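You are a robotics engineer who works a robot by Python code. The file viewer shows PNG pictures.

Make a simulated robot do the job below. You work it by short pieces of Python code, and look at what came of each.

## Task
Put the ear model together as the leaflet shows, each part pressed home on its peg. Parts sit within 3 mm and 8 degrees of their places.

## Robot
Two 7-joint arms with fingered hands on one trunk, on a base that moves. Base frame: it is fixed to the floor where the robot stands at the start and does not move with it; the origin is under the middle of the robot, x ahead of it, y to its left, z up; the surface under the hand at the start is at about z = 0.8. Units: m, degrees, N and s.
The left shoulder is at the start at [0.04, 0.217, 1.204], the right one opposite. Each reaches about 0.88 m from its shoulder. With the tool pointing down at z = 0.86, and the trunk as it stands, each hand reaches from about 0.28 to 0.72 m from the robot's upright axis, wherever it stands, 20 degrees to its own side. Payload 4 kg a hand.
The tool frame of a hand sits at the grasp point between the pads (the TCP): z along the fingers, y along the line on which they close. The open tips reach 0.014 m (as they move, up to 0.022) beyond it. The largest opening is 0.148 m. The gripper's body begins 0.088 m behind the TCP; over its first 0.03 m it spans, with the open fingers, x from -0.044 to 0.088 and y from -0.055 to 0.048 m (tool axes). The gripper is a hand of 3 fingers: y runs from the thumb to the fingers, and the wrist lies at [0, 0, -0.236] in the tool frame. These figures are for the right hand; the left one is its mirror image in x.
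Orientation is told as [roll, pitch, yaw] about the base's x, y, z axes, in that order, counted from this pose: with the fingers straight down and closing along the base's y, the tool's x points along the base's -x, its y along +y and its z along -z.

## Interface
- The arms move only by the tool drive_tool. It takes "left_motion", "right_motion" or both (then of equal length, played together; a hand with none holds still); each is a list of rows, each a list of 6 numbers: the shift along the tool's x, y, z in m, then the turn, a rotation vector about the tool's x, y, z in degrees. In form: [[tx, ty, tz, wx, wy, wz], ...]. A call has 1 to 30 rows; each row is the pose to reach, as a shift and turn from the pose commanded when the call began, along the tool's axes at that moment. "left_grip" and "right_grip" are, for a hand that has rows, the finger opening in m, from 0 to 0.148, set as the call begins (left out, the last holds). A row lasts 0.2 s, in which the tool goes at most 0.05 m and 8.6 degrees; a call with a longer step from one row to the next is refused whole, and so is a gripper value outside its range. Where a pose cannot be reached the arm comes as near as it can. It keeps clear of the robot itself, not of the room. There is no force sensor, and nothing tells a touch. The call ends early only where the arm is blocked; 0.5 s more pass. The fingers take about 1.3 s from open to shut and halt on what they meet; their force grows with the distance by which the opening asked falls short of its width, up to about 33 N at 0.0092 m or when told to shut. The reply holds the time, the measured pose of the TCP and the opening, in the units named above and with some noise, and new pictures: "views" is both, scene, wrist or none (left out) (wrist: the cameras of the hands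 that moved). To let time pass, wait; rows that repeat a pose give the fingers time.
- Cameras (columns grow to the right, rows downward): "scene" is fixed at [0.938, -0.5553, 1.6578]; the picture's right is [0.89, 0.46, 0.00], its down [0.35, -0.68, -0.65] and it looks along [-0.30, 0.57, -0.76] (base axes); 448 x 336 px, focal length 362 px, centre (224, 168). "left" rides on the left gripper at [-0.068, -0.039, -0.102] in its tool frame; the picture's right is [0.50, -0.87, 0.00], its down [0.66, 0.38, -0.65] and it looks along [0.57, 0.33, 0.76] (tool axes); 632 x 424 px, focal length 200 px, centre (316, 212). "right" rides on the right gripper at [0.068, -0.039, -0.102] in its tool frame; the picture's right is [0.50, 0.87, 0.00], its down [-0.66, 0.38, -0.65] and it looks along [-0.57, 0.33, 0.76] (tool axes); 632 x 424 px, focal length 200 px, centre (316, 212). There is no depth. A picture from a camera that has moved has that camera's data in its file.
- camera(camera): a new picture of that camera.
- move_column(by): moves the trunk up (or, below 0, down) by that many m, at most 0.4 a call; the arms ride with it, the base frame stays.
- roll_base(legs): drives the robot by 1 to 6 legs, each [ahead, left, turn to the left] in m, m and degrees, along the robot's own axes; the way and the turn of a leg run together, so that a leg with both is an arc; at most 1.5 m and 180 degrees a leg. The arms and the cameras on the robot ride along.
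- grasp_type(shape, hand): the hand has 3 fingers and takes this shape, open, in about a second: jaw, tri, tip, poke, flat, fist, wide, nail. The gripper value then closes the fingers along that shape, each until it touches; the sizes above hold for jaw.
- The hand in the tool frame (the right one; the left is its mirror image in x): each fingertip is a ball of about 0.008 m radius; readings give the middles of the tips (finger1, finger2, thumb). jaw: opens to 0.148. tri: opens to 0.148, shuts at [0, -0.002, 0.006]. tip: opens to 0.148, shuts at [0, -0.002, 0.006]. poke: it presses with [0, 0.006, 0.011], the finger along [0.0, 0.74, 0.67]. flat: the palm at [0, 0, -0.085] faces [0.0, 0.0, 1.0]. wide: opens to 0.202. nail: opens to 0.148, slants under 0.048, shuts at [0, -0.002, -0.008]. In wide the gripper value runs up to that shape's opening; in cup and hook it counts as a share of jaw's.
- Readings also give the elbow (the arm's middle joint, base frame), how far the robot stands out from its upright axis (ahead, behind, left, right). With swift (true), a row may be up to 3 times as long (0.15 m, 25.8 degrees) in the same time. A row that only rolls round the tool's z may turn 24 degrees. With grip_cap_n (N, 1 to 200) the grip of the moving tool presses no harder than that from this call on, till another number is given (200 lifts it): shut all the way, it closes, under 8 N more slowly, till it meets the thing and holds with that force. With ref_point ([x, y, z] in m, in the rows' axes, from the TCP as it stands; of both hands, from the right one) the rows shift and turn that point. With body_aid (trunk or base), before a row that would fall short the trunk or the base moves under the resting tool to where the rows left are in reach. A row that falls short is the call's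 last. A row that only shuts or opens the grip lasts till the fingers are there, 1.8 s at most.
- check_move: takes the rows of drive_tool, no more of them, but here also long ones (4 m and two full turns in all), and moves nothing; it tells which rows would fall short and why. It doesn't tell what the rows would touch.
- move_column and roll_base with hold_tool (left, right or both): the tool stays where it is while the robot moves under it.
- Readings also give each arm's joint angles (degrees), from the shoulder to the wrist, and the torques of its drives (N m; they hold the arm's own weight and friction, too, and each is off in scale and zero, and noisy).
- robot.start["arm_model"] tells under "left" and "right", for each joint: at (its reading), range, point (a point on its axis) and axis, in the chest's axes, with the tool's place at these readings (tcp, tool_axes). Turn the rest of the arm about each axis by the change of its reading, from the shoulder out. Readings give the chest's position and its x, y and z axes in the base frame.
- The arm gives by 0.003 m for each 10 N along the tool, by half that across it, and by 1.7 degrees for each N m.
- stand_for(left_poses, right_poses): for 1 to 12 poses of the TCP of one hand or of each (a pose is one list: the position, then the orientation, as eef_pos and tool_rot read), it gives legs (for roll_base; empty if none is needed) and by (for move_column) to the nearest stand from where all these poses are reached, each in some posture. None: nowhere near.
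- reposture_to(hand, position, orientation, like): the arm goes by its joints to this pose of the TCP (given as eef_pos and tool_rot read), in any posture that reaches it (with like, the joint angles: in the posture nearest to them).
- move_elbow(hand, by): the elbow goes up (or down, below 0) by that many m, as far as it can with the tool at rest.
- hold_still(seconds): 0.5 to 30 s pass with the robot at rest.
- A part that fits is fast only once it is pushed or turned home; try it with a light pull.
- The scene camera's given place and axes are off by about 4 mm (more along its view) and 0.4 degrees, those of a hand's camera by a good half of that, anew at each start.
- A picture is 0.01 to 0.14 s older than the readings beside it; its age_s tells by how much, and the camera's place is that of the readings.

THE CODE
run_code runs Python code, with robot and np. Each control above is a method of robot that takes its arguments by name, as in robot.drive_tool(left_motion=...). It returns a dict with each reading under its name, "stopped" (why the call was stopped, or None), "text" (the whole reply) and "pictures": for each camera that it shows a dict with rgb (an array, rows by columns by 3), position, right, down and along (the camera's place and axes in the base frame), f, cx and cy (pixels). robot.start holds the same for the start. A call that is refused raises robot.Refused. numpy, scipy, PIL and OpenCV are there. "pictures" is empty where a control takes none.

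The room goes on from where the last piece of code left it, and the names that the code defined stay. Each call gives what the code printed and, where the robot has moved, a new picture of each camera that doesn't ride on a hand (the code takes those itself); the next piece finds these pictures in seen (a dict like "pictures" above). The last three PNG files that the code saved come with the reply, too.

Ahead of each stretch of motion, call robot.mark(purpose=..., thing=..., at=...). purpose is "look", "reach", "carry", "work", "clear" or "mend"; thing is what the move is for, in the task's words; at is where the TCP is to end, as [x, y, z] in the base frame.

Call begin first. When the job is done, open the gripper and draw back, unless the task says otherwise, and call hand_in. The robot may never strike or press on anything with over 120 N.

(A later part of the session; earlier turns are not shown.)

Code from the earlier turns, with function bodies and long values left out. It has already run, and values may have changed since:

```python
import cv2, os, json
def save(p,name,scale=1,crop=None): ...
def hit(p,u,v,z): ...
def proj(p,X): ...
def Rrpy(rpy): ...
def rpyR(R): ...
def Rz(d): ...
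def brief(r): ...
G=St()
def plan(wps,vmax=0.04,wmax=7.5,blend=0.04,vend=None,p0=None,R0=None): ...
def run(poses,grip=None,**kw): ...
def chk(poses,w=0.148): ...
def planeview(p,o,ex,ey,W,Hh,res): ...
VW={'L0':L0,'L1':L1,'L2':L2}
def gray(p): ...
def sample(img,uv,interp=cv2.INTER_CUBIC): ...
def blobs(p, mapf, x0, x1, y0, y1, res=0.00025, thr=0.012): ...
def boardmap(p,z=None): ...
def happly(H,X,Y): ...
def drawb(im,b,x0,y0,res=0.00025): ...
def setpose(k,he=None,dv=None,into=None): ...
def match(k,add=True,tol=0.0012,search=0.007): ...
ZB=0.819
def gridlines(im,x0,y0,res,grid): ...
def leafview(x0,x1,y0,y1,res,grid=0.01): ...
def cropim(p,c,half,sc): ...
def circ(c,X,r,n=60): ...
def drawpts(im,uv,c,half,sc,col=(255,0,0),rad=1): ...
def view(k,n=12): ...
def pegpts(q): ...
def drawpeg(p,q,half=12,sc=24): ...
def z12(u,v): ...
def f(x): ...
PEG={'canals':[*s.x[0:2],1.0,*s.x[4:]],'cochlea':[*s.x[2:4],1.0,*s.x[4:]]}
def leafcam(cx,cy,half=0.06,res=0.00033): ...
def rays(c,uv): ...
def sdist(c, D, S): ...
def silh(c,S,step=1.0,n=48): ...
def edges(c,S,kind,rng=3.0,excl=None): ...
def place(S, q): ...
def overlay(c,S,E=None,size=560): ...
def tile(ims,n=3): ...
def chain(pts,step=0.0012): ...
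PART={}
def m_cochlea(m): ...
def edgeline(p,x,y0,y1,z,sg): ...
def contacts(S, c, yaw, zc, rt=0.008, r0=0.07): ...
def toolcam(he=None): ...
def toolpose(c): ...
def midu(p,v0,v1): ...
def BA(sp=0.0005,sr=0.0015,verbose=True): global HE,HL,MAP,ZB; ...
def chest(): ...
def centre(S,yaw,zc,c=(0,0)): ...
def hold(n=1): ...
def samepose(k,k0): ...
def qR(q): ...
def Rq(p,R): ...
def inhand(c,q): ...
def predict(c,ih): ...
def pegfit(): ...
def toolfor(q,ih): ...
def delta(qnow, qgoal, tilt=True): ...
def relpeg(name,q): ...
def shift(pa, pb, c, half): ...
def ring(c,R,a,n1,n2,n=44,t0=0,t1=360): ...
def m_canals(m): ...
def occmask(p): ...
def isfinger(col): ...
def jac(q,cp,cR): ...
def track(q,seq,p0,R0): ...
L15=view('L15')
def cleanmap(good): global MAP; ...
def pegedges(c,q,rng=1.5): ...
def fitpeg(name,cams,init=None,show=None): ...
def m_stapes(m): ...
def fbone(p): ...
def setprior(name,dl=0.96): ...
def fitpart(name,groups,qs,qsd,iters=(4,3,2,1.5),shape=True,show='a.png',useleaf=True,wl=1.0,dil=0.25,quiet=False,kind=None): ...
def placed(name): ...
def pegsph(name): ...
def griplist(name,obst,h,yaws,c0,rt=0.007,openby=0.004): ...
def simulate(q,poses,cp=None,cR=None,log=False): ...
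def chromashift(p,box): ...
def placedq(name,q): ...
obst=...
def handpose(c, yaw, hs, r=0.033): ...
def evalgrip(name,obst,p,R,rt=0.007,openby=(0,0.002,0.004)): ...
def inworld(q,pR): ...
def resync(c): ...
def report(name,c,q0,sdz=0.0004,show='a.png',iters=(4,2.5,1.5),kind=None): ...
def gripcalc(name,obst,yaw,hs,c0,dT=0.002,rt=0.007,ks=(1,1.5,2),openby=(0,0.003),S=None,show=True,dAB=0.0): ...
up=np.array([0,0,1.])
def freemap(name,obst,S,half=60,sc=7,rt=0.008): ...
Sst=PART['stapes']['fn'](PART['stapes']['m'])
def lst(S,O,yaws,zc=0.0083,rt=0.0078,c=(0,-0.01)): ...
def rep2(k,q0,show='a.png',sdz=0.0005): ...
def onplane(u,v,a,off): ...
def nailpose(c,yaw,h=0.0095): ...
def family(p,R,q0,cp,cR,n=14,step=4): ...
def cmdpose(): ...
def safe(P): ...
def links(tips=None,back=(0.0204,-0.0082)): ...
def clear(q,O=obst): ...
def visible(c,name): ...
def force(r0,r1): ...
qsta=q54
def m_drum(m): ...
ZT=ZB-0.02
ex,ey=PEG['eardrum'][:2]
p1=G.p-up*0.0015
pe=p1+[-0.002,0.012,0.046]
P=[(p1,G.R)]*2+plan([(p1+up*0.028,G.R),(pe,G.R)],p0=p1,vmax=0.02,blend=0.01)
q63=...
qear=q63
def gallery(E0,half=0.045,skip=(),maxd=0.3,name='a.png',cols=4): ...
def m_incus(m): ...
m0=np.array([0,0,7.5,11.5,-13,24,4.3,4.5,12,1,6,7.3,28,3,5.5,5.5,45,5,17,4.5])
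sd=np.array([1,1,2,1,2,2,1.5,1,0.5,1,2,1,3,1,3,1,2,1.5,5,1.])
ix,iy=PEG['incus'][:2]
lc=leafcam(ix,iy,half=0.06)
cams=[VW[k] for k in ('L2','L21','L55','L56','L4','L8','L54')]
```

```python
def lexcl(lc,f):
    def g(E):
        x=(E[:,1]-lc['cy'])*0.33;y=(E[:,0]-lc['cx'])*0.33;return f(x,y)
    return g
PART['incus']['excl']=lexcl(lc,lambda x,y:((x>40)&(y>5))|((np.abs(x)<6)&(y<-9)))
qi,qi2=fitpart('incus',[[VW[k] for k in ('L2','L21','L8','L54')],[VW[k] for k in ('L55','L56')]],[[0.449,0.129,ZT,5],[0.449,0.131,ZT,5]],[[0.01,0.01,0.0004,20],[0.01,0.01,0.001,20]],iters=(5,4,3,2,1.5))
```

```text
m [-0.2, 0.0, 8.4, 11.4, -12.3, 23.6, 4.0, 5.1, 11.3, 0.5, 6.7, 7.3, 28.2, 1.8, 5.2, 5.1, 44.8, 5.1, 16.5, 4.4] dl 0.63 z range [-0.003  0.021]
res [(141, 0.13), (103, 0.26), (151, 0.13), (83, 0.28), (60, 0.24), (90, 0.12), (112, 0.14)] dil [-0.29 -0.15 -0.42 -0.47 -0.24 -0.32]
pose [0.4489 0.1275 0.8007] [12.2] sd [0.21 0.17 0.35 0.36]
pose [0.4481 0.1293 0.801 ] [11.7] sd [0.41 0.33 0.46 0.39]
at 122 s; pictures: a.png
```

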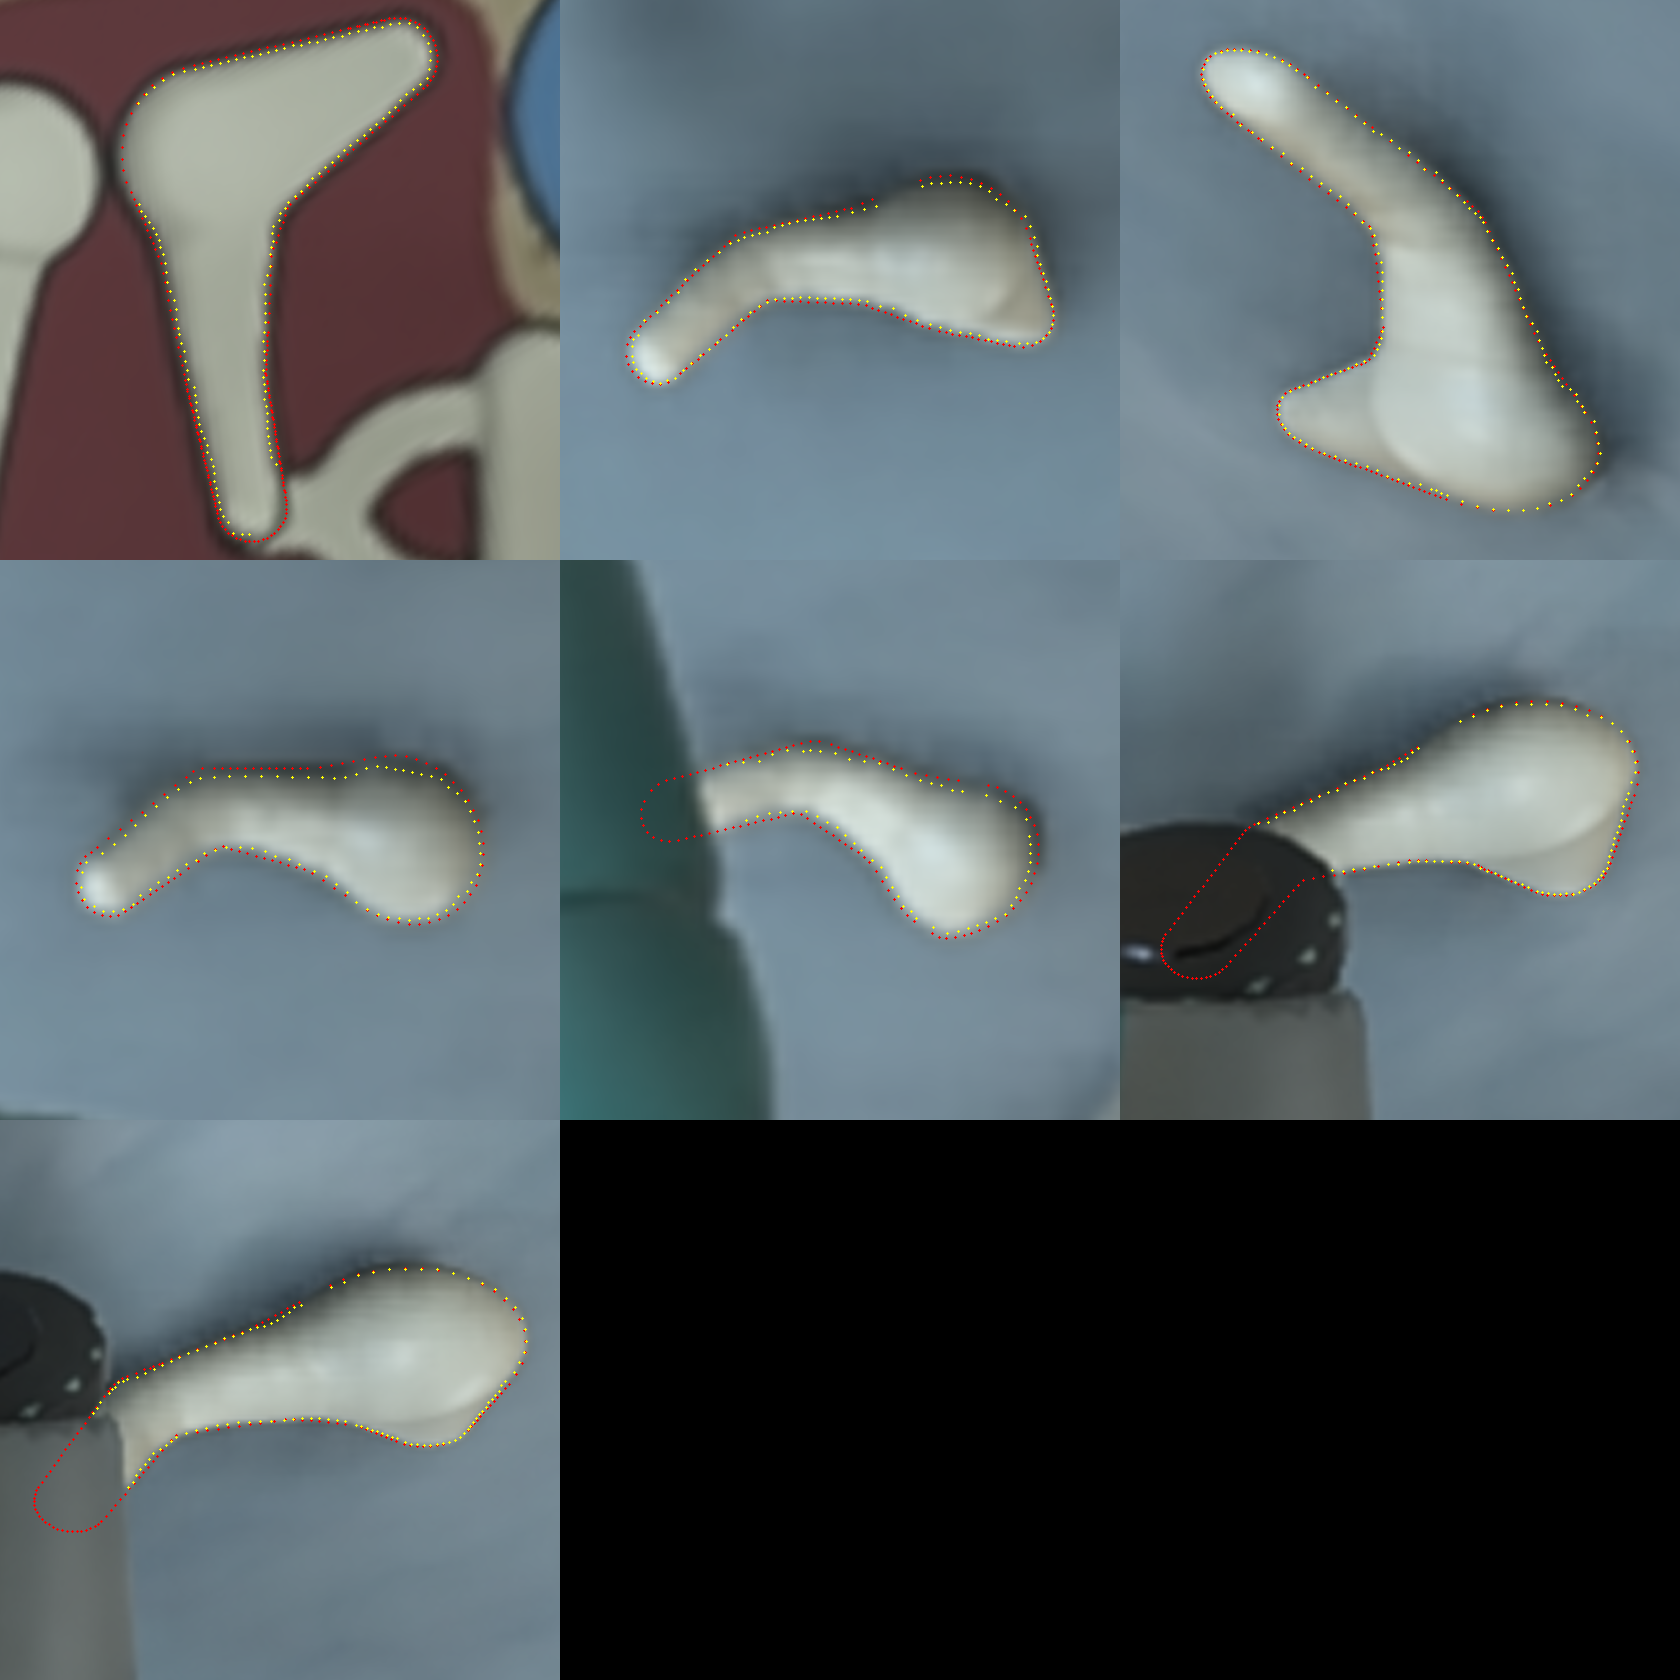

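```python
Sin=m_incus(PART['incus']['m']);Sed=m_drum(PART['eardrum']['m'])
def rel(S,q): W=place(S,[q[0],q[1],0,q[3]]);return W
obst2=np.vstack([obst,rel(Sst,qsta),rel(Sed,qear)])
def fingermodel(tip,d,shape):
    a,b=(0.0147,0.0159) if shape=='jaw' else (0.0204,0.0082)
    D=tip+d*a+[0,0,b];Pp=D+d*0.013+[0,0,0.034]
    return np.array([[*(tip+(D-tip)*s),0.008+0.0015*s] for s in np.linspace(0,1,7)]+[[*(D+(Pp-D)*s),0.0095] for s in np.linspace(0.15,1,7)])
def lst2(name,S,OB,yaws,zc=0.009,rt=0.0075,c=(0,0),opn=0.003):
    O=OB.copy();O[:,:2]-=PEG[name][:2];O=O[np.linalg.norm(O[:,:2],axis=1)>0.008]
    rr=np.arange(0.04,0.004,-0.0001);c=np.array(c,float);out={}
    for yaw in yaws:
        az=np.radians([yaw-90,yaw+30,yaw+150]);D=np.c_[np.cos(az),np.sin(az),np.zeros(3)]
        for it in range(40):
            r_=[];X=[]
            for d in D:
                P_=np.array([*c,zc])+rr[:,None]*d;dm=(np.linalg.norm(P_[:,None]-S[None,:,:3],axis=2)-S[None,:,3]-rt).min(1);k=np.argmax(dm<0);r_.append(rr[k]);X.append(P_[k])
            r_=np.array(r_);e=r_-r_.mean()
            if np.abs(e).max()<0.00015: break
            c=c+e@D[:,:2]*0.3
        o=[]
        for x,d in zip(X,D):
            dm=np.linalg.norm(x-S[:,:3],axis=1)-S[:,3]-rt;j=dm.argmin();n=x-S[j,:3];n/=np.linalg.norm(n);cl=[]
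            for sh in ('jaw','nail'):
                for op in (0,opn):
                    F=fingermodel(x+d*op,d,sh);cl.append((np.linalg.norm(F[:,None,:3]-O[None,:,:3],axis=2)-F[:,3:]-O[None,:,3]).min()*1000)
            o.append('(%3d,%3d) s%4d u%3d cl %4.1f %4.1f/%4.1f %4.1f'%(round(x[0]*1000),round(x[1]*1000),(np.degrees(np.arctan2(n[1],n[0])-np.arctan2(d[1],d[0]))+180)%360-180,np.degrees(np.arcsin(n[2])),*cl))
        print(yaw,np.round(c*1000,1),'r %.1f'%(r_.mean()*1000),' | '.join(o));out[yaw]=(c.copy(),r_.mean())
    return out
GI=lst2('incus',Sin,obst2,range(6,55,4))
save(freemap('incus',obst2,Sin),'b.png')
```

```text
6 [-2.4  2.4] r 21.3 (  0,-19) s  -5 u  1 cl -2.7 -4.8/-4.1 -4.9 | ( 15, 15) s  49 u 10 cl  6.4  4.3/-1.1 -2.1 | (-22, 11) s  34 u 11 cl 22.4 22.2/22.2 22.1
10 [-2.1  1.7] r 20.7 (  2,-19) s  -4 u  1 cl -2.7 -4.6/-3.9 -4.6 | ( 14, 15) s  29 u  6 cl  6.9  4.9/-0.7 -1.6 | (-21,  9) s  31 u 10 cl 24.5 24.4/24.4 24.4
14 [-1.6  1.2] r 20.3 (  3,-18) s  -3 u  1 cl -2.4 -4.6/-3.9 -4.8 | ( 13, 15) s  25 u  6 cl  7.6  5.7/-1.0 -2.7 | (-21,  7) s  26 u  8 cl 26.2 26.3/26.2 26.3
18 [-1.2  0.8] r 19.9 (  5,-18) s  -2 u  1 cl -2.1 -4.2/-3.6 -4.3 | ( 12, 16) s  21 u  5 cl  7.8  5.8/-1.5 -3.4 | (-21,  5) s  22 u  6 cl 26.3 28.1/26.3 28.1
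22 [-0.9  0.5] r 19.6 (  6,-18) s  -1 u  1 cl -1.6 -3.3/-2.8 -3.3 | ( 11, 16) s  18 u  4 cl  7.9  5.9/-1.5 -3.6 | (-20,  3) s  20 u  6 cl 24.7 26.8/24.7 26.8
26 [-0.7  0.6] r 19.4 (  8,-17) s  -3 u  2 cl -0.6 -2.1/-1.6 -2.1 | ( 10, 17) s -13 u  4 cl  7.9  5.9/-1.5 -3.5 | (-20,  2) s  17 u  5 cl 23.4 25.4/23.4 25.4
30 [-0.3  0.6] r 19.5 (  9,-16) s  -4 u  2 cl  0.5 -0.6/-0.2 -0.6 | (  9, 18) s -17 u  5 cl  8.1  6.2/-1.0 -2.8 | (-20,  1) s  14 u  4 cl 22.3 24.2/22.3 24.2
34 [0.  0.7] r 19.6 ( 11,-16) s  -8 u  3 cl  1.8  1.1/ 1.4  0.3 | (  9, 18) s -21 u  6 cl  8.5  6.5/-0.2 -1.7 | (-19, -1) s   7 u  3 cl 21.2 23.0/21.2 23.0
38 [0.5 0.8] r 19.9 ( 13,-15) s -12 u  4 cl  3.3  2.9/ 3.2  1.3 | (  8, 19) s -24 u  6 cl  9.0  7.2/ 1.0 -0.3 | (-19, -2) s   4 u  2 cl 20.0 21.7/20.0 21.7
42 [0.8 1. ] r 20.2 ( 14,-14) s -16 u  6 cl  4.8  4.8/ 4.8  2.9 | (  7, 20) s -28 u  7 cl  9.4  7.6/ 2.6  1.6 | (-19, -3) s   0 u  2 cl 18.9 20.4/18.9 20.4
46 [1.3 1.1] r 20.7 ( 16,-13) s -35 u 10 cl  6.6  6.8/ 6.6  4.9 | (  6, 21) s -35 u  9 cl  8.3  6.4/ 1.3  0.5 | (-19, -5) s  -2 u  1 cl 17.7 19.1/17.7 19.1
50 [2.  0.8] r 21.2 ( 18,-13) s -35 u 10 cl  8.4  9.0/ 8.4  7.0 | (  6, 22) s -36 u  9 cl  7.4  5.5/ 0.5 -0.3 | (-18, -6) s   0 u  1 cl 15.9 17.2/15.9 17.2
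54 [2.9 0.6] r 21.9 ( 21,-12) s -39 u 11 cl 10.4 11.4/10.3  8.9 | (  5, 22) s -41 u 10 cl  6.7  4.8/ 0.0 -1.0 | (-17, -8) s   2 u  1 cl 14.0 15.3/14.0 15.3
at 122 s; pictures: b.png
```

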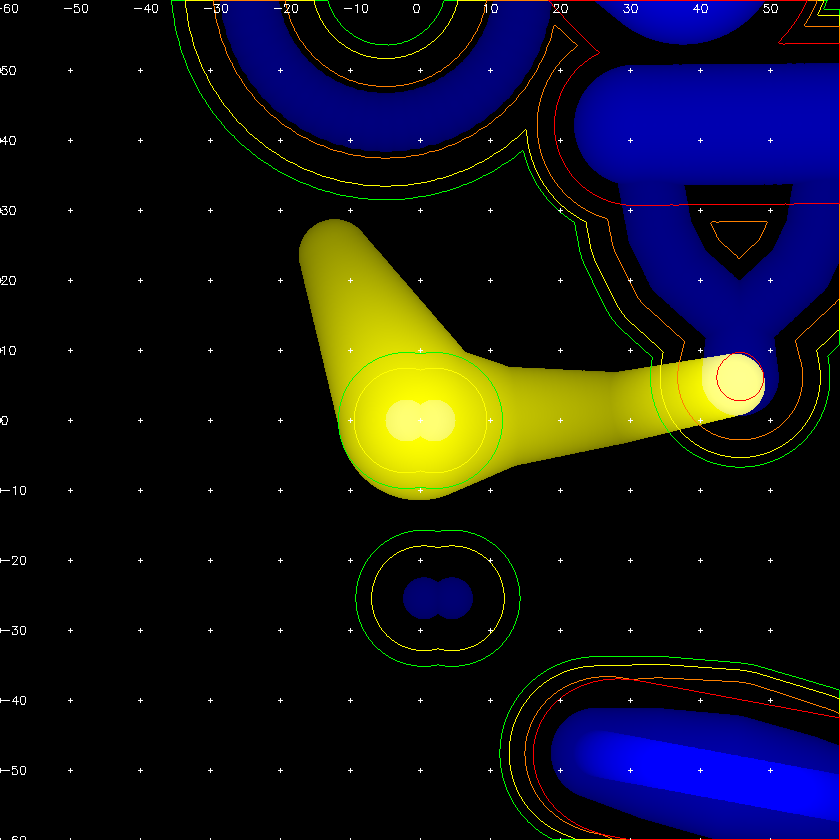

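```python
gallery(np.array([0.64,0.395,0.81]),skip=('L10','L11','L12','L18','L19','L20','L47','L48','L49','L52','L53','L7','L16','L57'),maxd=0.42,cols=4,half=0.05)
```

```text
at 122 s; pictures: a.png
```

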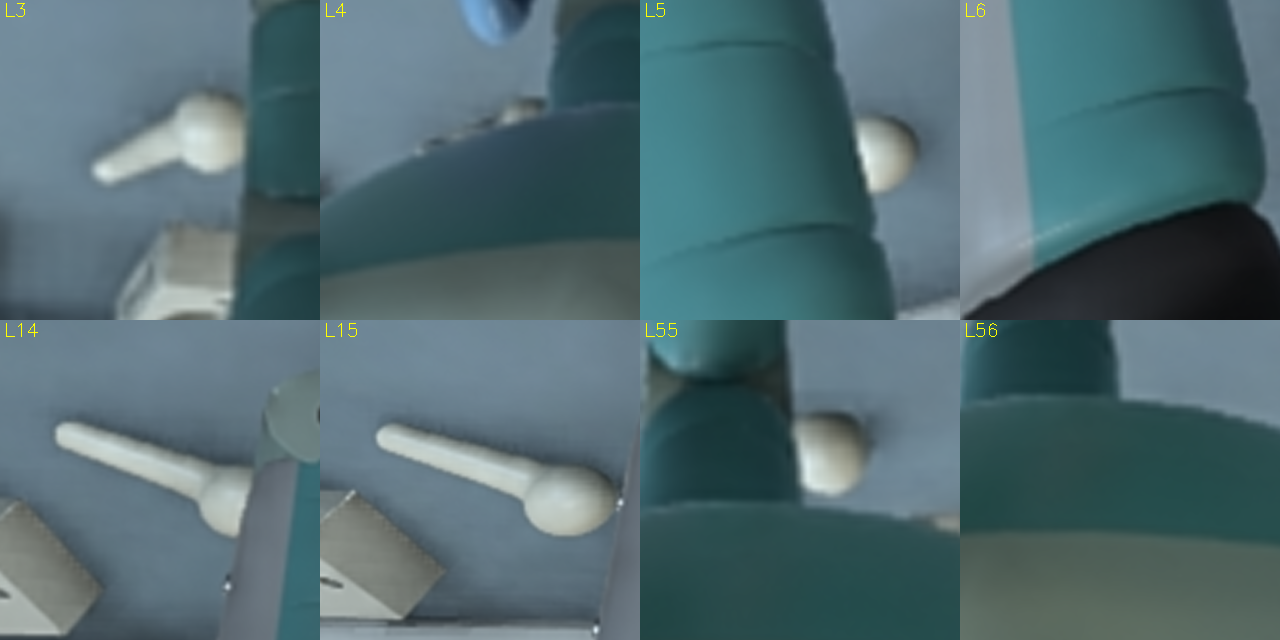

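```python
def m_mall(m):
    bx,by,bz,br,ny,nz,nr,tx,ty,tz,tr=m
    return np.vstack([[[bx,by,bz,br]],chain([[4,ny,nz,nr],[tx,ty,tz,tr]],[45])])/1000
m0=np.array([0,0,8.6,12,-0.7,6.5,6.8,49,-8.4,4.3,4.5]);sd=np.array([1,1,1.5,1,1,1.5,1,2,2,1.5,1.])
mx,my=PEG['malleus'][:2];lm=leafcam(mx,my,half=0.06)
PART['malleus']=dict(fn=m_mall,m=m0.copy(),m0=m0,sd=sd,kind='bone',leaf=lm,excl=lexcl(lm,lambda x,y:(np.abs(x)<6)&(y>9)))
c=L15;uvh=proj(c,np.array([0.64,0.395,0.81]));d=(np.array([0.64,0.395,0.81])-c['position'])@c['along'];h=0.05*200/d
H_=hit(c,*(uvh+(np.array([250,180])-160)*h/160),ZT+0.0086);T_=hit(c,*(uvh+(np.array([68,116])-160)*h/160),ZT+0.0043);print(H_,T_,np.linalg.norm(H_-T_))
yw=np.degrees(np.arctan2(*(T_-H_)[[1,0]]))+9.7
cams=[VW[k] for k in ('L15','L14','L3','L54')]
for c in cams: c['occ']=occmask(c)
qm=fitpart('malleus',[[c] for c in cams],[[H_[0],H_[1],ZT,yw]]*4,[[0.01,0.01,0.0007,20]]*4,iters=(4,3,2,1.5))
```

```text
[0.62929053 0.3730268  0.80926308] [0.65433937 0.41756573 0.80496308] 0.051280115298052306
m [-0.1, -0.5, 8.3, 11.8, -1.4, 5.5, 6.9, 49.1, -8.4, 3.9, 4.4] dl 0.7 z range [-0.0034  0.0201]
res [(123, 0.13), (131, 0.11), (106, 0.1), (42, 0.17), (70, 0.17)] dil [-0.59 -0.34 -0.22 -0.27]
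pose [0.6281 0.3733 0.8008] [69.3] sd [0.99 1.09 0.58 0.71]
pose [0.6285 0.3749 0.8004] [69.7] sd [0.86 1.06 0.64 0.6 ]
pose [0.6288 0.3745 0.8006] [70.9] sd [0.65 2.04 0.69 0.87]
pose [0.6282 0.3732 0.8005] [70.1] sd [0.32 2.98 0.68 0.66]
at 122 s; pictures: a.png
```

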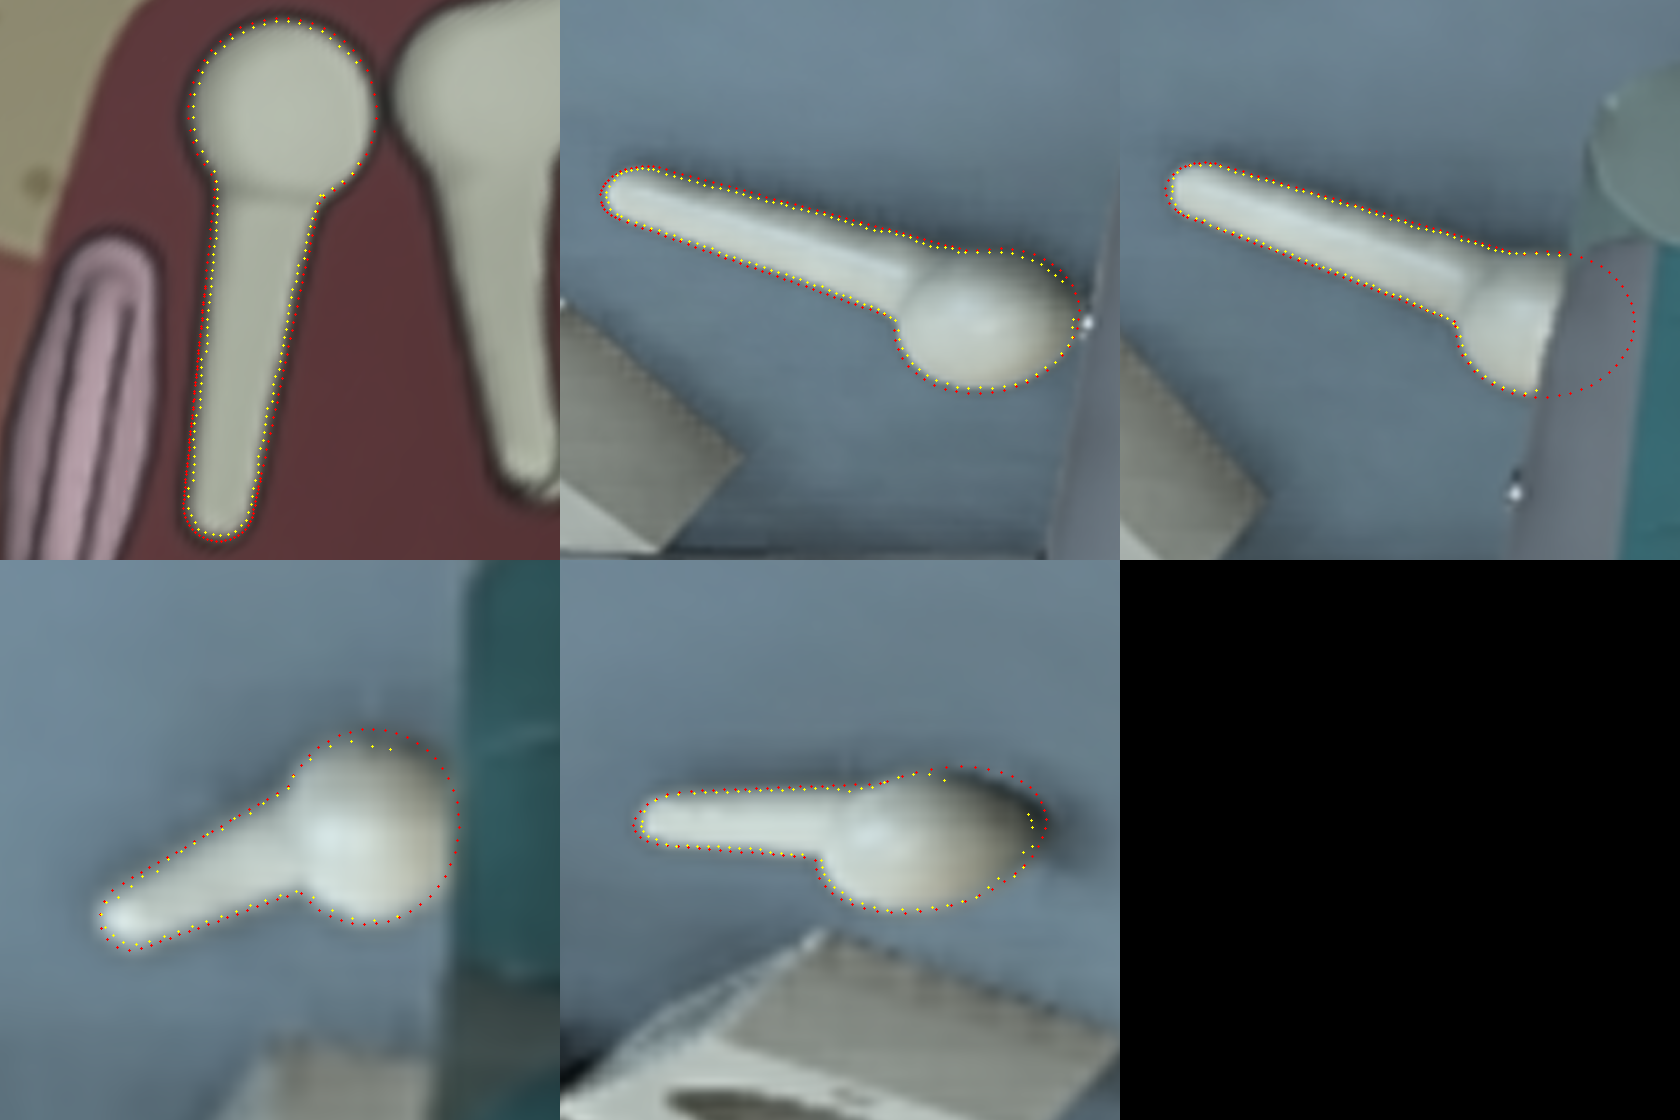

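```python
Sma=m_mall(PART['malleus']['m'])
obst3=np.vstack([obst2,rel(Sin,[ix,iy,0,0])])
GM=lst2('malleus',Sma,obst3,range(0,60,4),zc=0.0095)
GM=lst2('malleus',Sma,obst3,range(60,120,10),zc=0.0095)
save(freemap('malleus',obst3,Sma),'b.png')
```

```text
0 [ 0.5 -0.1] r 19.6 (  0,-20) s   1 u  3 cl  8.3  8.2/ 8.2  8.2 | ( 18, 10) s  48 u 18 cl  2.4  1.7/-3.4 -5.0 | (-16, 10) s  -1 u  3 cl  1.5  2.3/ 1.5  2.3
4 [ 0.  -0.4] r 19.2 (  1,-20) s   0 u  3 cl  7.5  7.1/ 7.2  7.1 | ( 16, 10) s   0 u  3 cl  1.4  0.5/-4.4 -6.2 | (-17,  8) s   0 u  3 cl  3.3  4.2/ 3.3  4.2
8 [ 0.  -0.4] r 19.2 (  3,-19) s   0 u  3 cl  6.2  5.6/ 5.7  5.6 | ( 15, 11) s   0 u  3 cl  0.1 -1.0/-5.4 -7.2 | (-18,  7) s   0 u  3 cl  4.6  5.6/ 4.6  5.6
12 [ 0.  -0.4] r 19.2 (  4,-19) s   0 u  3 cl  4.8  4.1/ 4.1  3.9 | ( 14, 12) s   0 u  3 cl -1.1 -2.3/-5.6 -7.1 | (-18,  6) s   0 u  3 cl  5.8  7.0/ 5.8  7.0
16 [ 0.  -0.4] r 19.2 (  5,-19) s   0 u  3 cl  3.5  2.7/ 2.5  2.2 | ( 13, 13) s   0 u  3 cl -2.3 -3.6/-5.0 -6.0 | (-19,  4) s   0 u  3 cl  7.1  8.4/ 7.1  8.4
20 [ 0.  -0.4] r 19.2 (  7,-18) s   0 u  3 cl  2.2  1.3/ 0.9  0.6 | ( 12, 14) s   0 u  3 cl -3.5 -4.9/-5.9 -6.7 | (-19,  3) s   0 u  3 cl  8.4  9.8/ 8.4  9.8
24 [ 0.  -0.4] r 19.2 (  8,-18) s   0 u  3 cl  1.1 -0.1/-0.7 -1.0 | ( 11, 15) s   0 u  3 cl -4.5 -6.0/-6.8 -7.7 | (-19,  2) s   0 u  3 cl  9.5 11.1/ 9.5 11.1
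28 [ 0.  -0.4] r 19.2 (  9,-17) s   0 u  3 cl -0.0 -1.4/-2.1 -2.7 | ( 10, 16) s   0 u  3 cl -5.7 -7.0/-7.7 -8.6 | (-19,  0) s   0 u  3 cl 10.7 12.4/10.7 12.4
32 [ 0.  -0.4] r 19.2 ( 10,-17) s   0 u  3 cl -1.5 -2.6/-3.7 -4.2 | (  9, 16) s   0 u  3 cl -6.9 -8.0/-8.6 -9.3 | (-19, -1) s   0 u  3 cl 11.8 13.6/11.8 13.6
36 [ 0.  -0.4] r 19.2 ( 11,-16) s   0 u  3 cl -3.0 -4.2/-5.7 -5.8 | (  8, 17) s   0 u  3 cl -8.0 -9.2/-9.6 -10.2 | (-19, -2) s   0 u  3 cl 12.9 14.8/12.9 14.8
40 [ 0.4 -1. ] r 19.6 ( 13,-16) s -44 u 18 cl -4.9 -6.2/-7.7 -7.8 | (  7, 17) s  -1 u  3 cl -8.7 -9.9/-10.3 -11.1 | (-19, -4) s   1 u  3 cl 14.5 16.4/14.5 16.4
44 [ 1.2 -1.7] r 20.1 ( 15,-16) s -47 u 18 cl -7.1 -8.6/-10.1 -10.2 | (  7, 18) s  -4 u  3 cl -9.1 -10.4/-10.8 -11.6 | (-18, -7) s   4 u  3 cl 16.1 18.1/16.1 18.1
48 [ 2.2 -2.6] r 20.6 ( 18,-16) s -54 u 19 cl -9.4 -10.9/-10.8 -10.3 | (  7, 18) s  -8 u  3 cl -9.3 -10.7/-11.2 -11.9 | (-17, -9) s   8 u  3 cl 17.9 19.9/17.9 19.9
52 [ 3.8 -3.5] r 21.3 ( 21,-17) s -58 u 20 cl -11.6 -10.8/-9.4 -9.3 | (  7, 17) s -12 u  3 cl -9.2 -10.7/-11.3 -12.0 | (-16,-11) s  12 u  3 cl 19.7 21.8/19.7 21.8
56 [ 6.2 -4.7] r 21.9 ( 24,-17) s -58 u 21 cl -11.6 -11.1/-10.4 -9.7 | (  8, 17) s -19 u  3 cl -8.5 -10.2/-10.9 -11.6 | (-13,-14) s  20 u  3 cl 21.7 23.7/21.7 23.7
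60 [ 9.9 -6.2] r 22.2 ( 29,-17) s -63 u 22 cl -11.7 -12.1/-11.1 -10.1 | ( 10, 16) s -31 u  3 cl -6.9 -8.8/-9.7 -10.4 | ( -9,-17) s  31 u  3 cl 18.1 20.4/18.1 20.4
70 [45.3 -9.3] r 13.4 ( 58,-14) s -11 u 28 cl -0.4 -0.3/-0.4 -0.3 | ( 43,  4) s -25 u 25 cl  1.3 -0.9/-7.3 -9.6 | ( 35,-18) s  45 u 24 cl -11.0 -10.3/-9.3 -9.9
80 [46.5 -8.1] r 13.0 ( 59,-10) s  -1 u 28 cl  3.2  3.8/ 3.2  3.8 | ( 42,  4) s -35 u 25 cl  2.3  0.6/-6.0 -7.6 | ( 38,-18) s  35 u 24 cl -9.8 -10.3/-9.7 -10.5
90 [46.4 -6.9] r 13.1 ( 59, -7) s   8 u 28 cl  6.5  7.6/ 6.5  7.6 | ( 40,  5) s -43 u 24 cl  3.7  2.1/-3.9 -4.6 | ( 40,-18) s  23 u 25 cl -9.8 -10.5/-9.9 -10.8
100 [44.3 -5.1] r 13.9 ( 58, -3) s  22 u 28 cl  9.9 11.3/ 9.9 11.3 | ( 35,  6) s -50 u 23 cl  5.0  3.6/-2.0 -3.2 | ( 40,-18) s  17 u 25 cl -9.5 -10.7/-10.1 -11.0
110 [4.2 1.1] r 21.0 ( 24,  8) s  57 u 19 cl  5.4  4.6/ 1.3  0.8 | (-12, 15) s -11 u  3 cl -5.2 -4.9/-5.2 -4.9 | (  1,-20) s  11 u  3 cl  8.2  8.6/ 8.2  8.6
at 122 s; pictures: b.png
```

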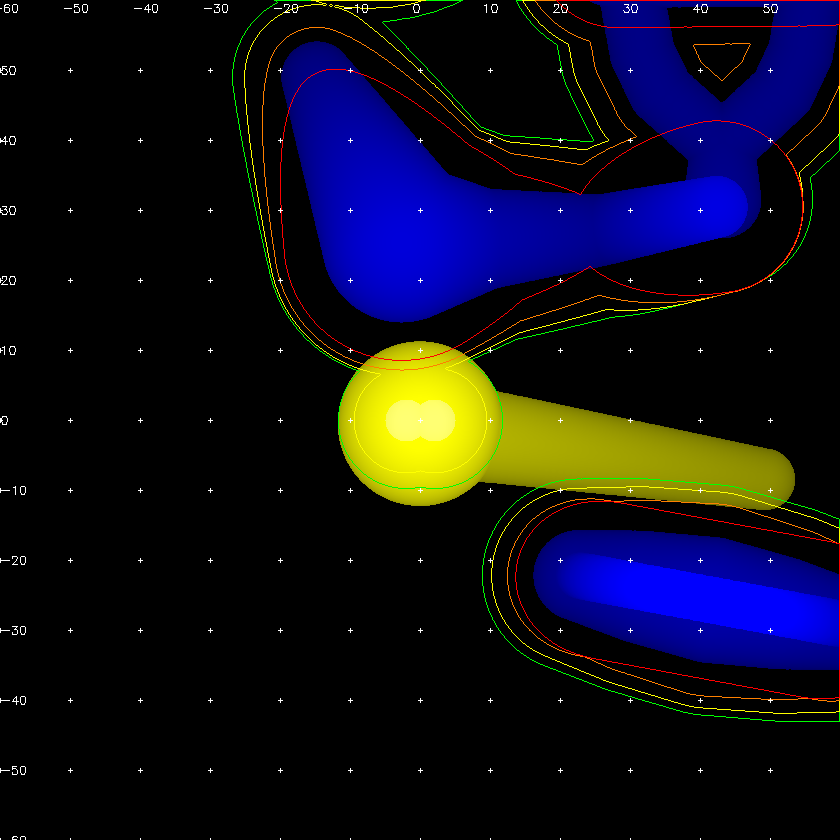

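```python
GIp=(np.array([0.0,0.0007,0.0102+0.006]),Rrpy([0,0,33]))
pg,Rg=inworld([qi[0],qi[1]+0.001,ZT,qi[3]],GIp);print(pg,rpyR(Rg))
off=np.array([0.0005,0.001,-0.0015])
P=plan([((0.575,-0.10,0.888),5),((0.525,0.07,0.885),35),(pg+off+up*0.050,Rg),(pg+off+up*0.024,Rg)],vmax=0.04,wmax=8.2,blend=0.03)
chk(P,0.10);print(simulate(G.r['left_joint angles'],P+[(pg,Rg)])[::2])
if safe(P+[(pg,Rg)]):
    robot.mark(purpose='reach',thing='anvil',at=[float(x) for x in pg])
    r=robot.grasp_type(shape='jaw',hand='left');G.r=r;brief(r)
    run(P,0.034,grip_cap_n=14);L64=view('L64')
    q64=report('incus',L64,qi,kind='bone',iters=(5,3,2,1.5));save(L64,'b.png',3,(170,90,470,320))
```

```text
[0.44875808 0.12921467 0.81686308] [ 0.         0.        45.1737643]
12 every row is in reach
left fingertips at the last pose, as now bent (base frame): [[0.455, 0.157, 0.849], [0.421, 0.123, 0.849], [0.468, 0.11, 0.849]]
min leaflet clearance 0.03307157102801857
(array([  73.39862731,   65.59583552, -111.77597902,  115.09662377,
       -134.0010292 ,   71.27570389,   22.64211599]), np.float64(0.07514433012838959))
t 123.1 stopped None pos [0.5868, -0.1779, 0.8799] rot [0.4, -0.3, -11.4] w 0.1428 elbow [0.4537, 0.0534, 1.209]
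  q [83.3, 15.7, -108.3, 52.8, -107.4, 83.0, -58.3] tq [22.64, -1.19, 4.89, -3.35, -0.07, -0.19, -0.16] chest [-0.0321, -0.0021, 1.2589] base [-0.0318, -0.0022, -30.0]
t 126.1 stopped None pos [0.4483, 0.1305, 0.841] rot [-0.2, 0.3, 44.9] w 0.0349 elbow [0.4084, 0.3723, 1.2132]
  q [74.3, 67.7, -109.8, 118.2, -134.1, 74.3, 21.1] tq [10.7, 1.19, 5.17, -1.38, -0.08, -0.31, -0.16] chest [-0.0311, -0.0017, 1.2653] base [-0.0317, -0.0022, -30.0]
  cmd [0.4493 0.1302 0.8394] [ 0.   0.  45.2] tips [[-0.0224, 0.0119, 0.0062], [0.0219, 0.012, 0.0056], [0.0002, -0.0254, 0.0064]]
res [(137, 0.1)] dil [0.1]
pose [0.4475 0.1289 0.7999] [12.5] sd [0.18 0.1  0.32 0.17]
tool-cmd [-1.2 -0.2  1.5] hand in part frame [ 0.8  1.  40.9] [-0.1  0.3 32.4]
tips in part frame [[13.3, 23.0, 34.5], [-24.2, -0.6, 35.4], [14.2, -20.6, 34.5]]
at 126 s; pictures: scene, a.png, b.png
```

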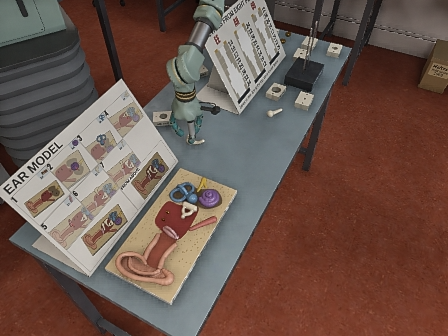

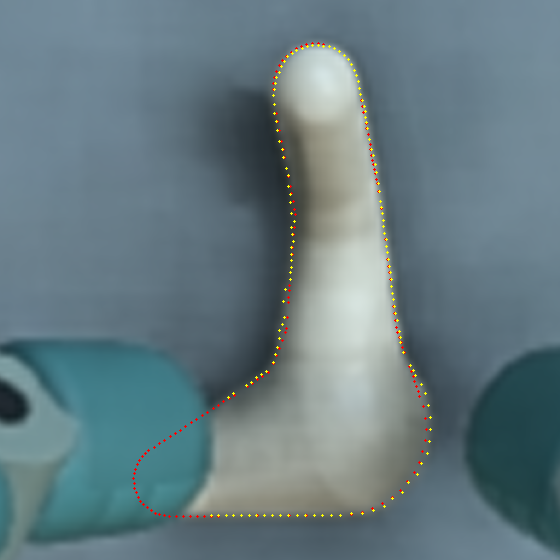

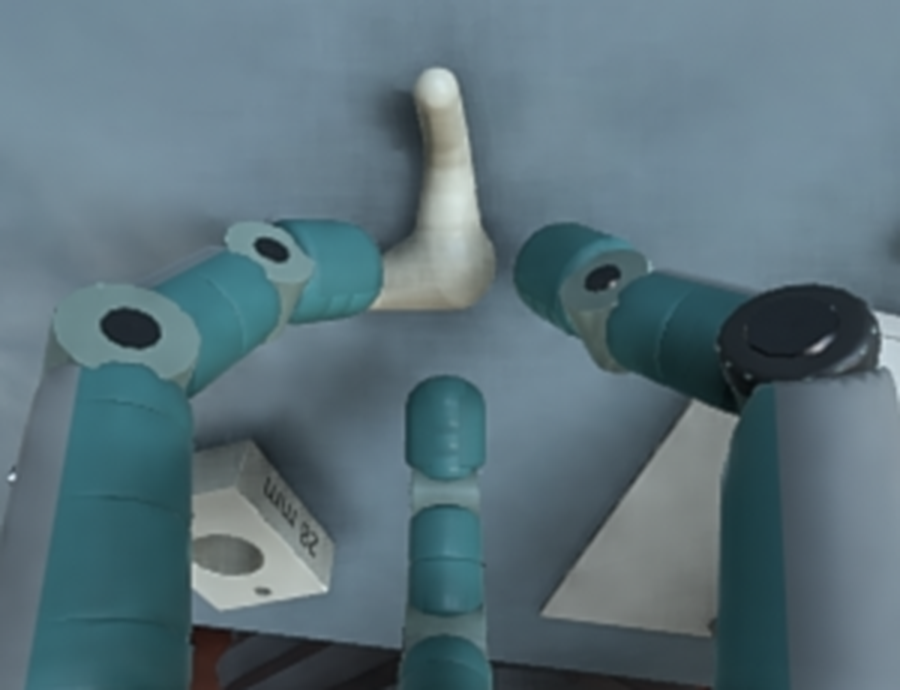

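```python
pt,Rt=toolpose(L64);pg,Rg=inworld(q64,GIp);d=pg-pt;print(np.round(d*1000,1))
P=plan([(G.p+np.r_[d[:2],-0.007],Rz(0.5)@G.R),(G.p+d,Rz(0.5)@G.R)],vmax=0.011,blend=0.004)
if safe(P):
    run(P);L65=view('L65');q65=report('incus',L65,q64,kind='bone',show='c.png')
```

```text
[ -0.7  -0.5 -24.7]
t 127.3 stopped None pos [0.4487, 0.1288, 0.8152] rot [0.0, 0.3, 45.5] w 0.0346 elbow [0.4113, 0.3683, 1.1999]
  q [70.7, 65.9, -109.7, 115.4, -135.4, 71.2, 23.3] tq [11.0, 1.52, 5.56, -0.76, -0.14, -0.26, -0.08] chest [-0.0311, -0.0017, 1.2653] base [-0.0318, -0.0022, -30.0]
  cmd [0.4486 0.1297 0.8147] [ 0.   0.  45.7] tips [[-0.0224, 0.0119, 0.0062], [0.0219, 0.012, 0.0056], [0.0002, -0.0254, 0.0064]]
res [(131, 0.11)] dil [0.18]
pose [0.4469 0.1284 0.7993] [12.7] sd [0.17 0.07 0.26 0.12]
tool-cmd [-1.8 -0.9  1.1] hand in part frame [-0.1  0.4 16.4] [ 0.   0.4 32.9]
tips in part frame [[12.3, 22.6, 10.1], [-25.0, -1.4, 11.0], [13.5, -21.0, 10.0]]
at 127 s; pictures: scene, c.png
```

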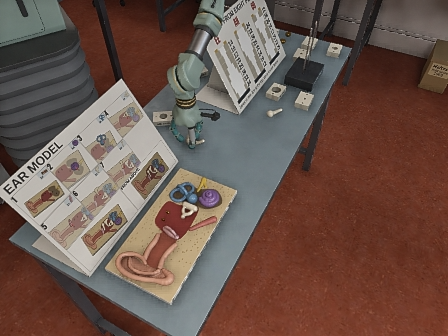

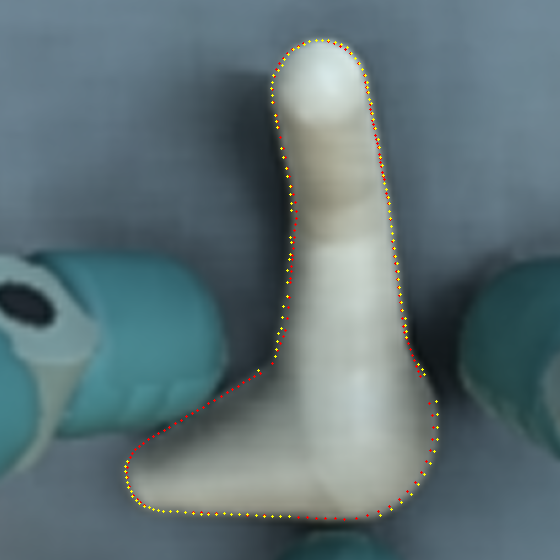

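```python
run(hold(1),0.0,grip_cap_n=10)
L66=view('L66')
qa,qb,qc,qd=fitpart('incus',[[VW[k] for k in ('L2','L21')],[VW[k] for k in ('L55','L56')],[L64],[L65]],[qi,qi2,q64,q65],[[0.01,0.01,0.0007,20]]*4,iters=(2,1.5,1.5),show=None)
Sin=m_incus(PART['incus']['m'])
q66=report('incus',L66,list(qd)+[0,0],sdz=0.0006,kind='bone',iters=(5,3,2,1.5));save(L66,'b.png',4,(220,110,420,290))
```

```text
t 128.6 stopped None pos [0.4488, 0.1287, 0.815] rot [-0.1, 0.3, 45.5] w 0.0181 elbow [0.4136, 0.3685, 1.2]
  q [70.6, 65.9, -109.7, 115.4, -135.4, 71.2, 23.3] tq [10.89, 2.22, 5.28, -0.93, 0.0, -0.23, -0.13] chest [-0.0311, -0.0017, 1.2653] base [-0.0318, -0.0022, -30.0]
  cmd [0.4486 0.1297 0.8147] [ 0.   0.  45.7] tips [[-0.0141, 0.0074, 0.0062], [0.0154, 0.0077, 0.0062], [0.0005, -0.0168, 0.0062]]
m [-0.0, -0.3, 8.1, 11.6, -12.3, 23.8, 3.5, 5.2, 11.1, 0.6, 5.9, 7.4, 28.3, 1.8, 4.3, 5.2, 44.7, 5.0, 15.9, 4.4] dl 0.7 z range [-0.0035  0.0204]
res [(141, 0.13), (103, 0.24), (151, 0.1), (92, 0.12), (112, 0.14), (135, 0.07), (131, 0.05)] dil [-0.33 -0.22 -0.41 -0.49  0.13  0.2 ]
pose [0.4486 0.1281 0.8006] [12.7] sd [0.23 0.19 0.39 0.32]
pose [0.4477 0.1297 0.8012] [11.9] sd [0.4  0.32 0.44 0.36]
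pose [0.4472 0.1288 0.7995] [12.6] sd [0.3  0.14 0.49 0.25]
pose [0.4468 0.1284 0.7993] [12.8] sd [0.29 0.11 0.43 0.22]
res [(100, 0.04)] dil [0.14]
pose [0.4464 0.1275 0.7996] [15.7  0.3 -0. ] sd [0.48 0.15 0.48 0.26 0.87 0.44]
tool-cmd [-1.7 -1.   0.8] hand in part frame [ 0.8  1.1 15.9] [-0.2  0.6 29.8]
tips in part frame [[9.3, 14.5, 9.6], [-16.4, 0.1, 9.9], [8.7, -13.8, 9.8]]
at 129 s; pictures: scene, a.png, b.png
```

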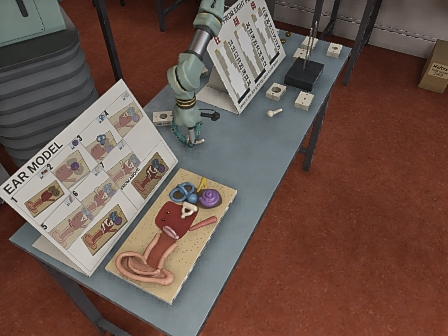

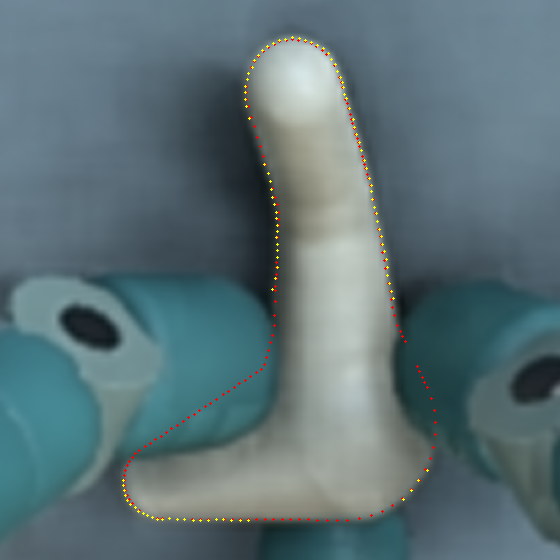

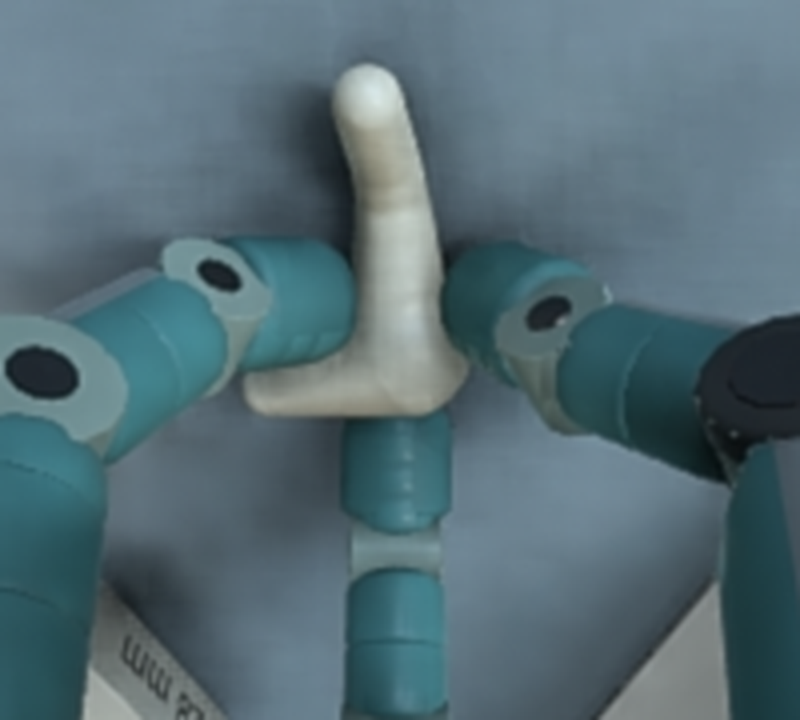

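```python
IH=inhand(L66,q66)
ph,Rh=toolfor([ix,iy,ZB+0.014,0,0,0],IH);ph=ph+[0.0015,0.003,-0.001];print(ph,rpyR(Rh))
P=plan([(G.p+up*0.008,G.R),(G.p+up*0.055+[0.012,-0.003,0],G.R),((0.53,0.06,0.890),40),(ph+up*0.04,Rh),(ph,Rh)],vmax=0.035,blend=0.03)
print(len(P),np.round([p for p,R in P],3).tolist());chk(P,0.03)
if safe(P):
    robot.mark(purpose='carry',thing='anvil',at=[float(x) for x in ph])
    run(P);L67=view('L67');match('L67');BA(verbose=False)
    qp=predict(L67,IH);print('pred',relpeg('incus',qp))
    q67=report('incus',L67,qp,sdz=0.0008,kind='bone_red',iters=(4,2,1.5));print(relpeg('incus',q67),ZB);save(L67,'b.png',3,(170,60,470,290))
```

```text
[ 0.54727534 -0.14014035  0.84956214] [-0.17466217  0.56411766 29.81092536]
13 [[0.449, 0.13, 0.826], [0.459, 0.126, 0.858], [0.48, 0.109, 0.875], [0.503, 0.086, 0.882], [0.524, 0.06, 0.888], [0.533, 0.028, 0.89], [0.536, -0.005, 0.89], [0.539, -0.039, 0.89], [0.541, -0.072, 0.89], [0.544, -0.106, 0.89], [0.547, -0.137, 0.883], [0.547, -0.14, 0.858], [0.547, -0.14, 0.85]]
13 every row is in reach
left fingertips at the last pose, as now bent (base frame): [[0.554, -0.127, 0.845], [0.528, -0.142, 0.845], [0.554, -0.155, 0.845]]
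min leaflet clearance 0.05518953869572914
t 131.8 stopped None pos [0.5465, -0.1391, 0.8514] rot [0.1, 0.7, 30.1] w 0.0189 elbow [0.4631, 0.1118, 1.1925]
  q [78.7, 24.6, -104.1, 70.7, -116.6, 81.3, -5.5] tq [20.53, -1.56, 5.67, -2.36, -0.11, -0.3, -0.11] chest [-0.0314, -0.0009, 1.2629] base [-0.0318, -0.0022, -30.0]
  cmd [ 0.5473 -0.1401  0.8496] [-0.2  0.6 29.8] tips [[-0.0141, 0.0074, 0.0062], [0.0152, 0.0088, 0.0059], [-0.001, -0.0153, 0.0057]]
L67 blobs 48 matched 40 shift [ 0.0005 -0.0005]
pred [ 0.28  2.93 14.01  0.16  0.15  0.11]
res [(94, 0.05)] dil [0.25]
pose [ 0.5457 -0.1411  0.8342] [ 0.6  0.5 -1. ] sd [0.59 0.13 0.65 0.42 0.95 0.64]
tool-cmd [-1.2 -0.1  1. ] hand in part frame [ 0.7  1.  16.3] [ 0.1  1.7 29.3]
tips in part frame [[9.2, 14.3, 9.7], [-17.0, 1.2, 10.9], [8.9, -11.9, 10.6]]
[ 0.75  3.09 13.62  0.64  0.5  -1.04] 0.820620101637379
at 132 s; pictures: scene, a.png, b.png
```

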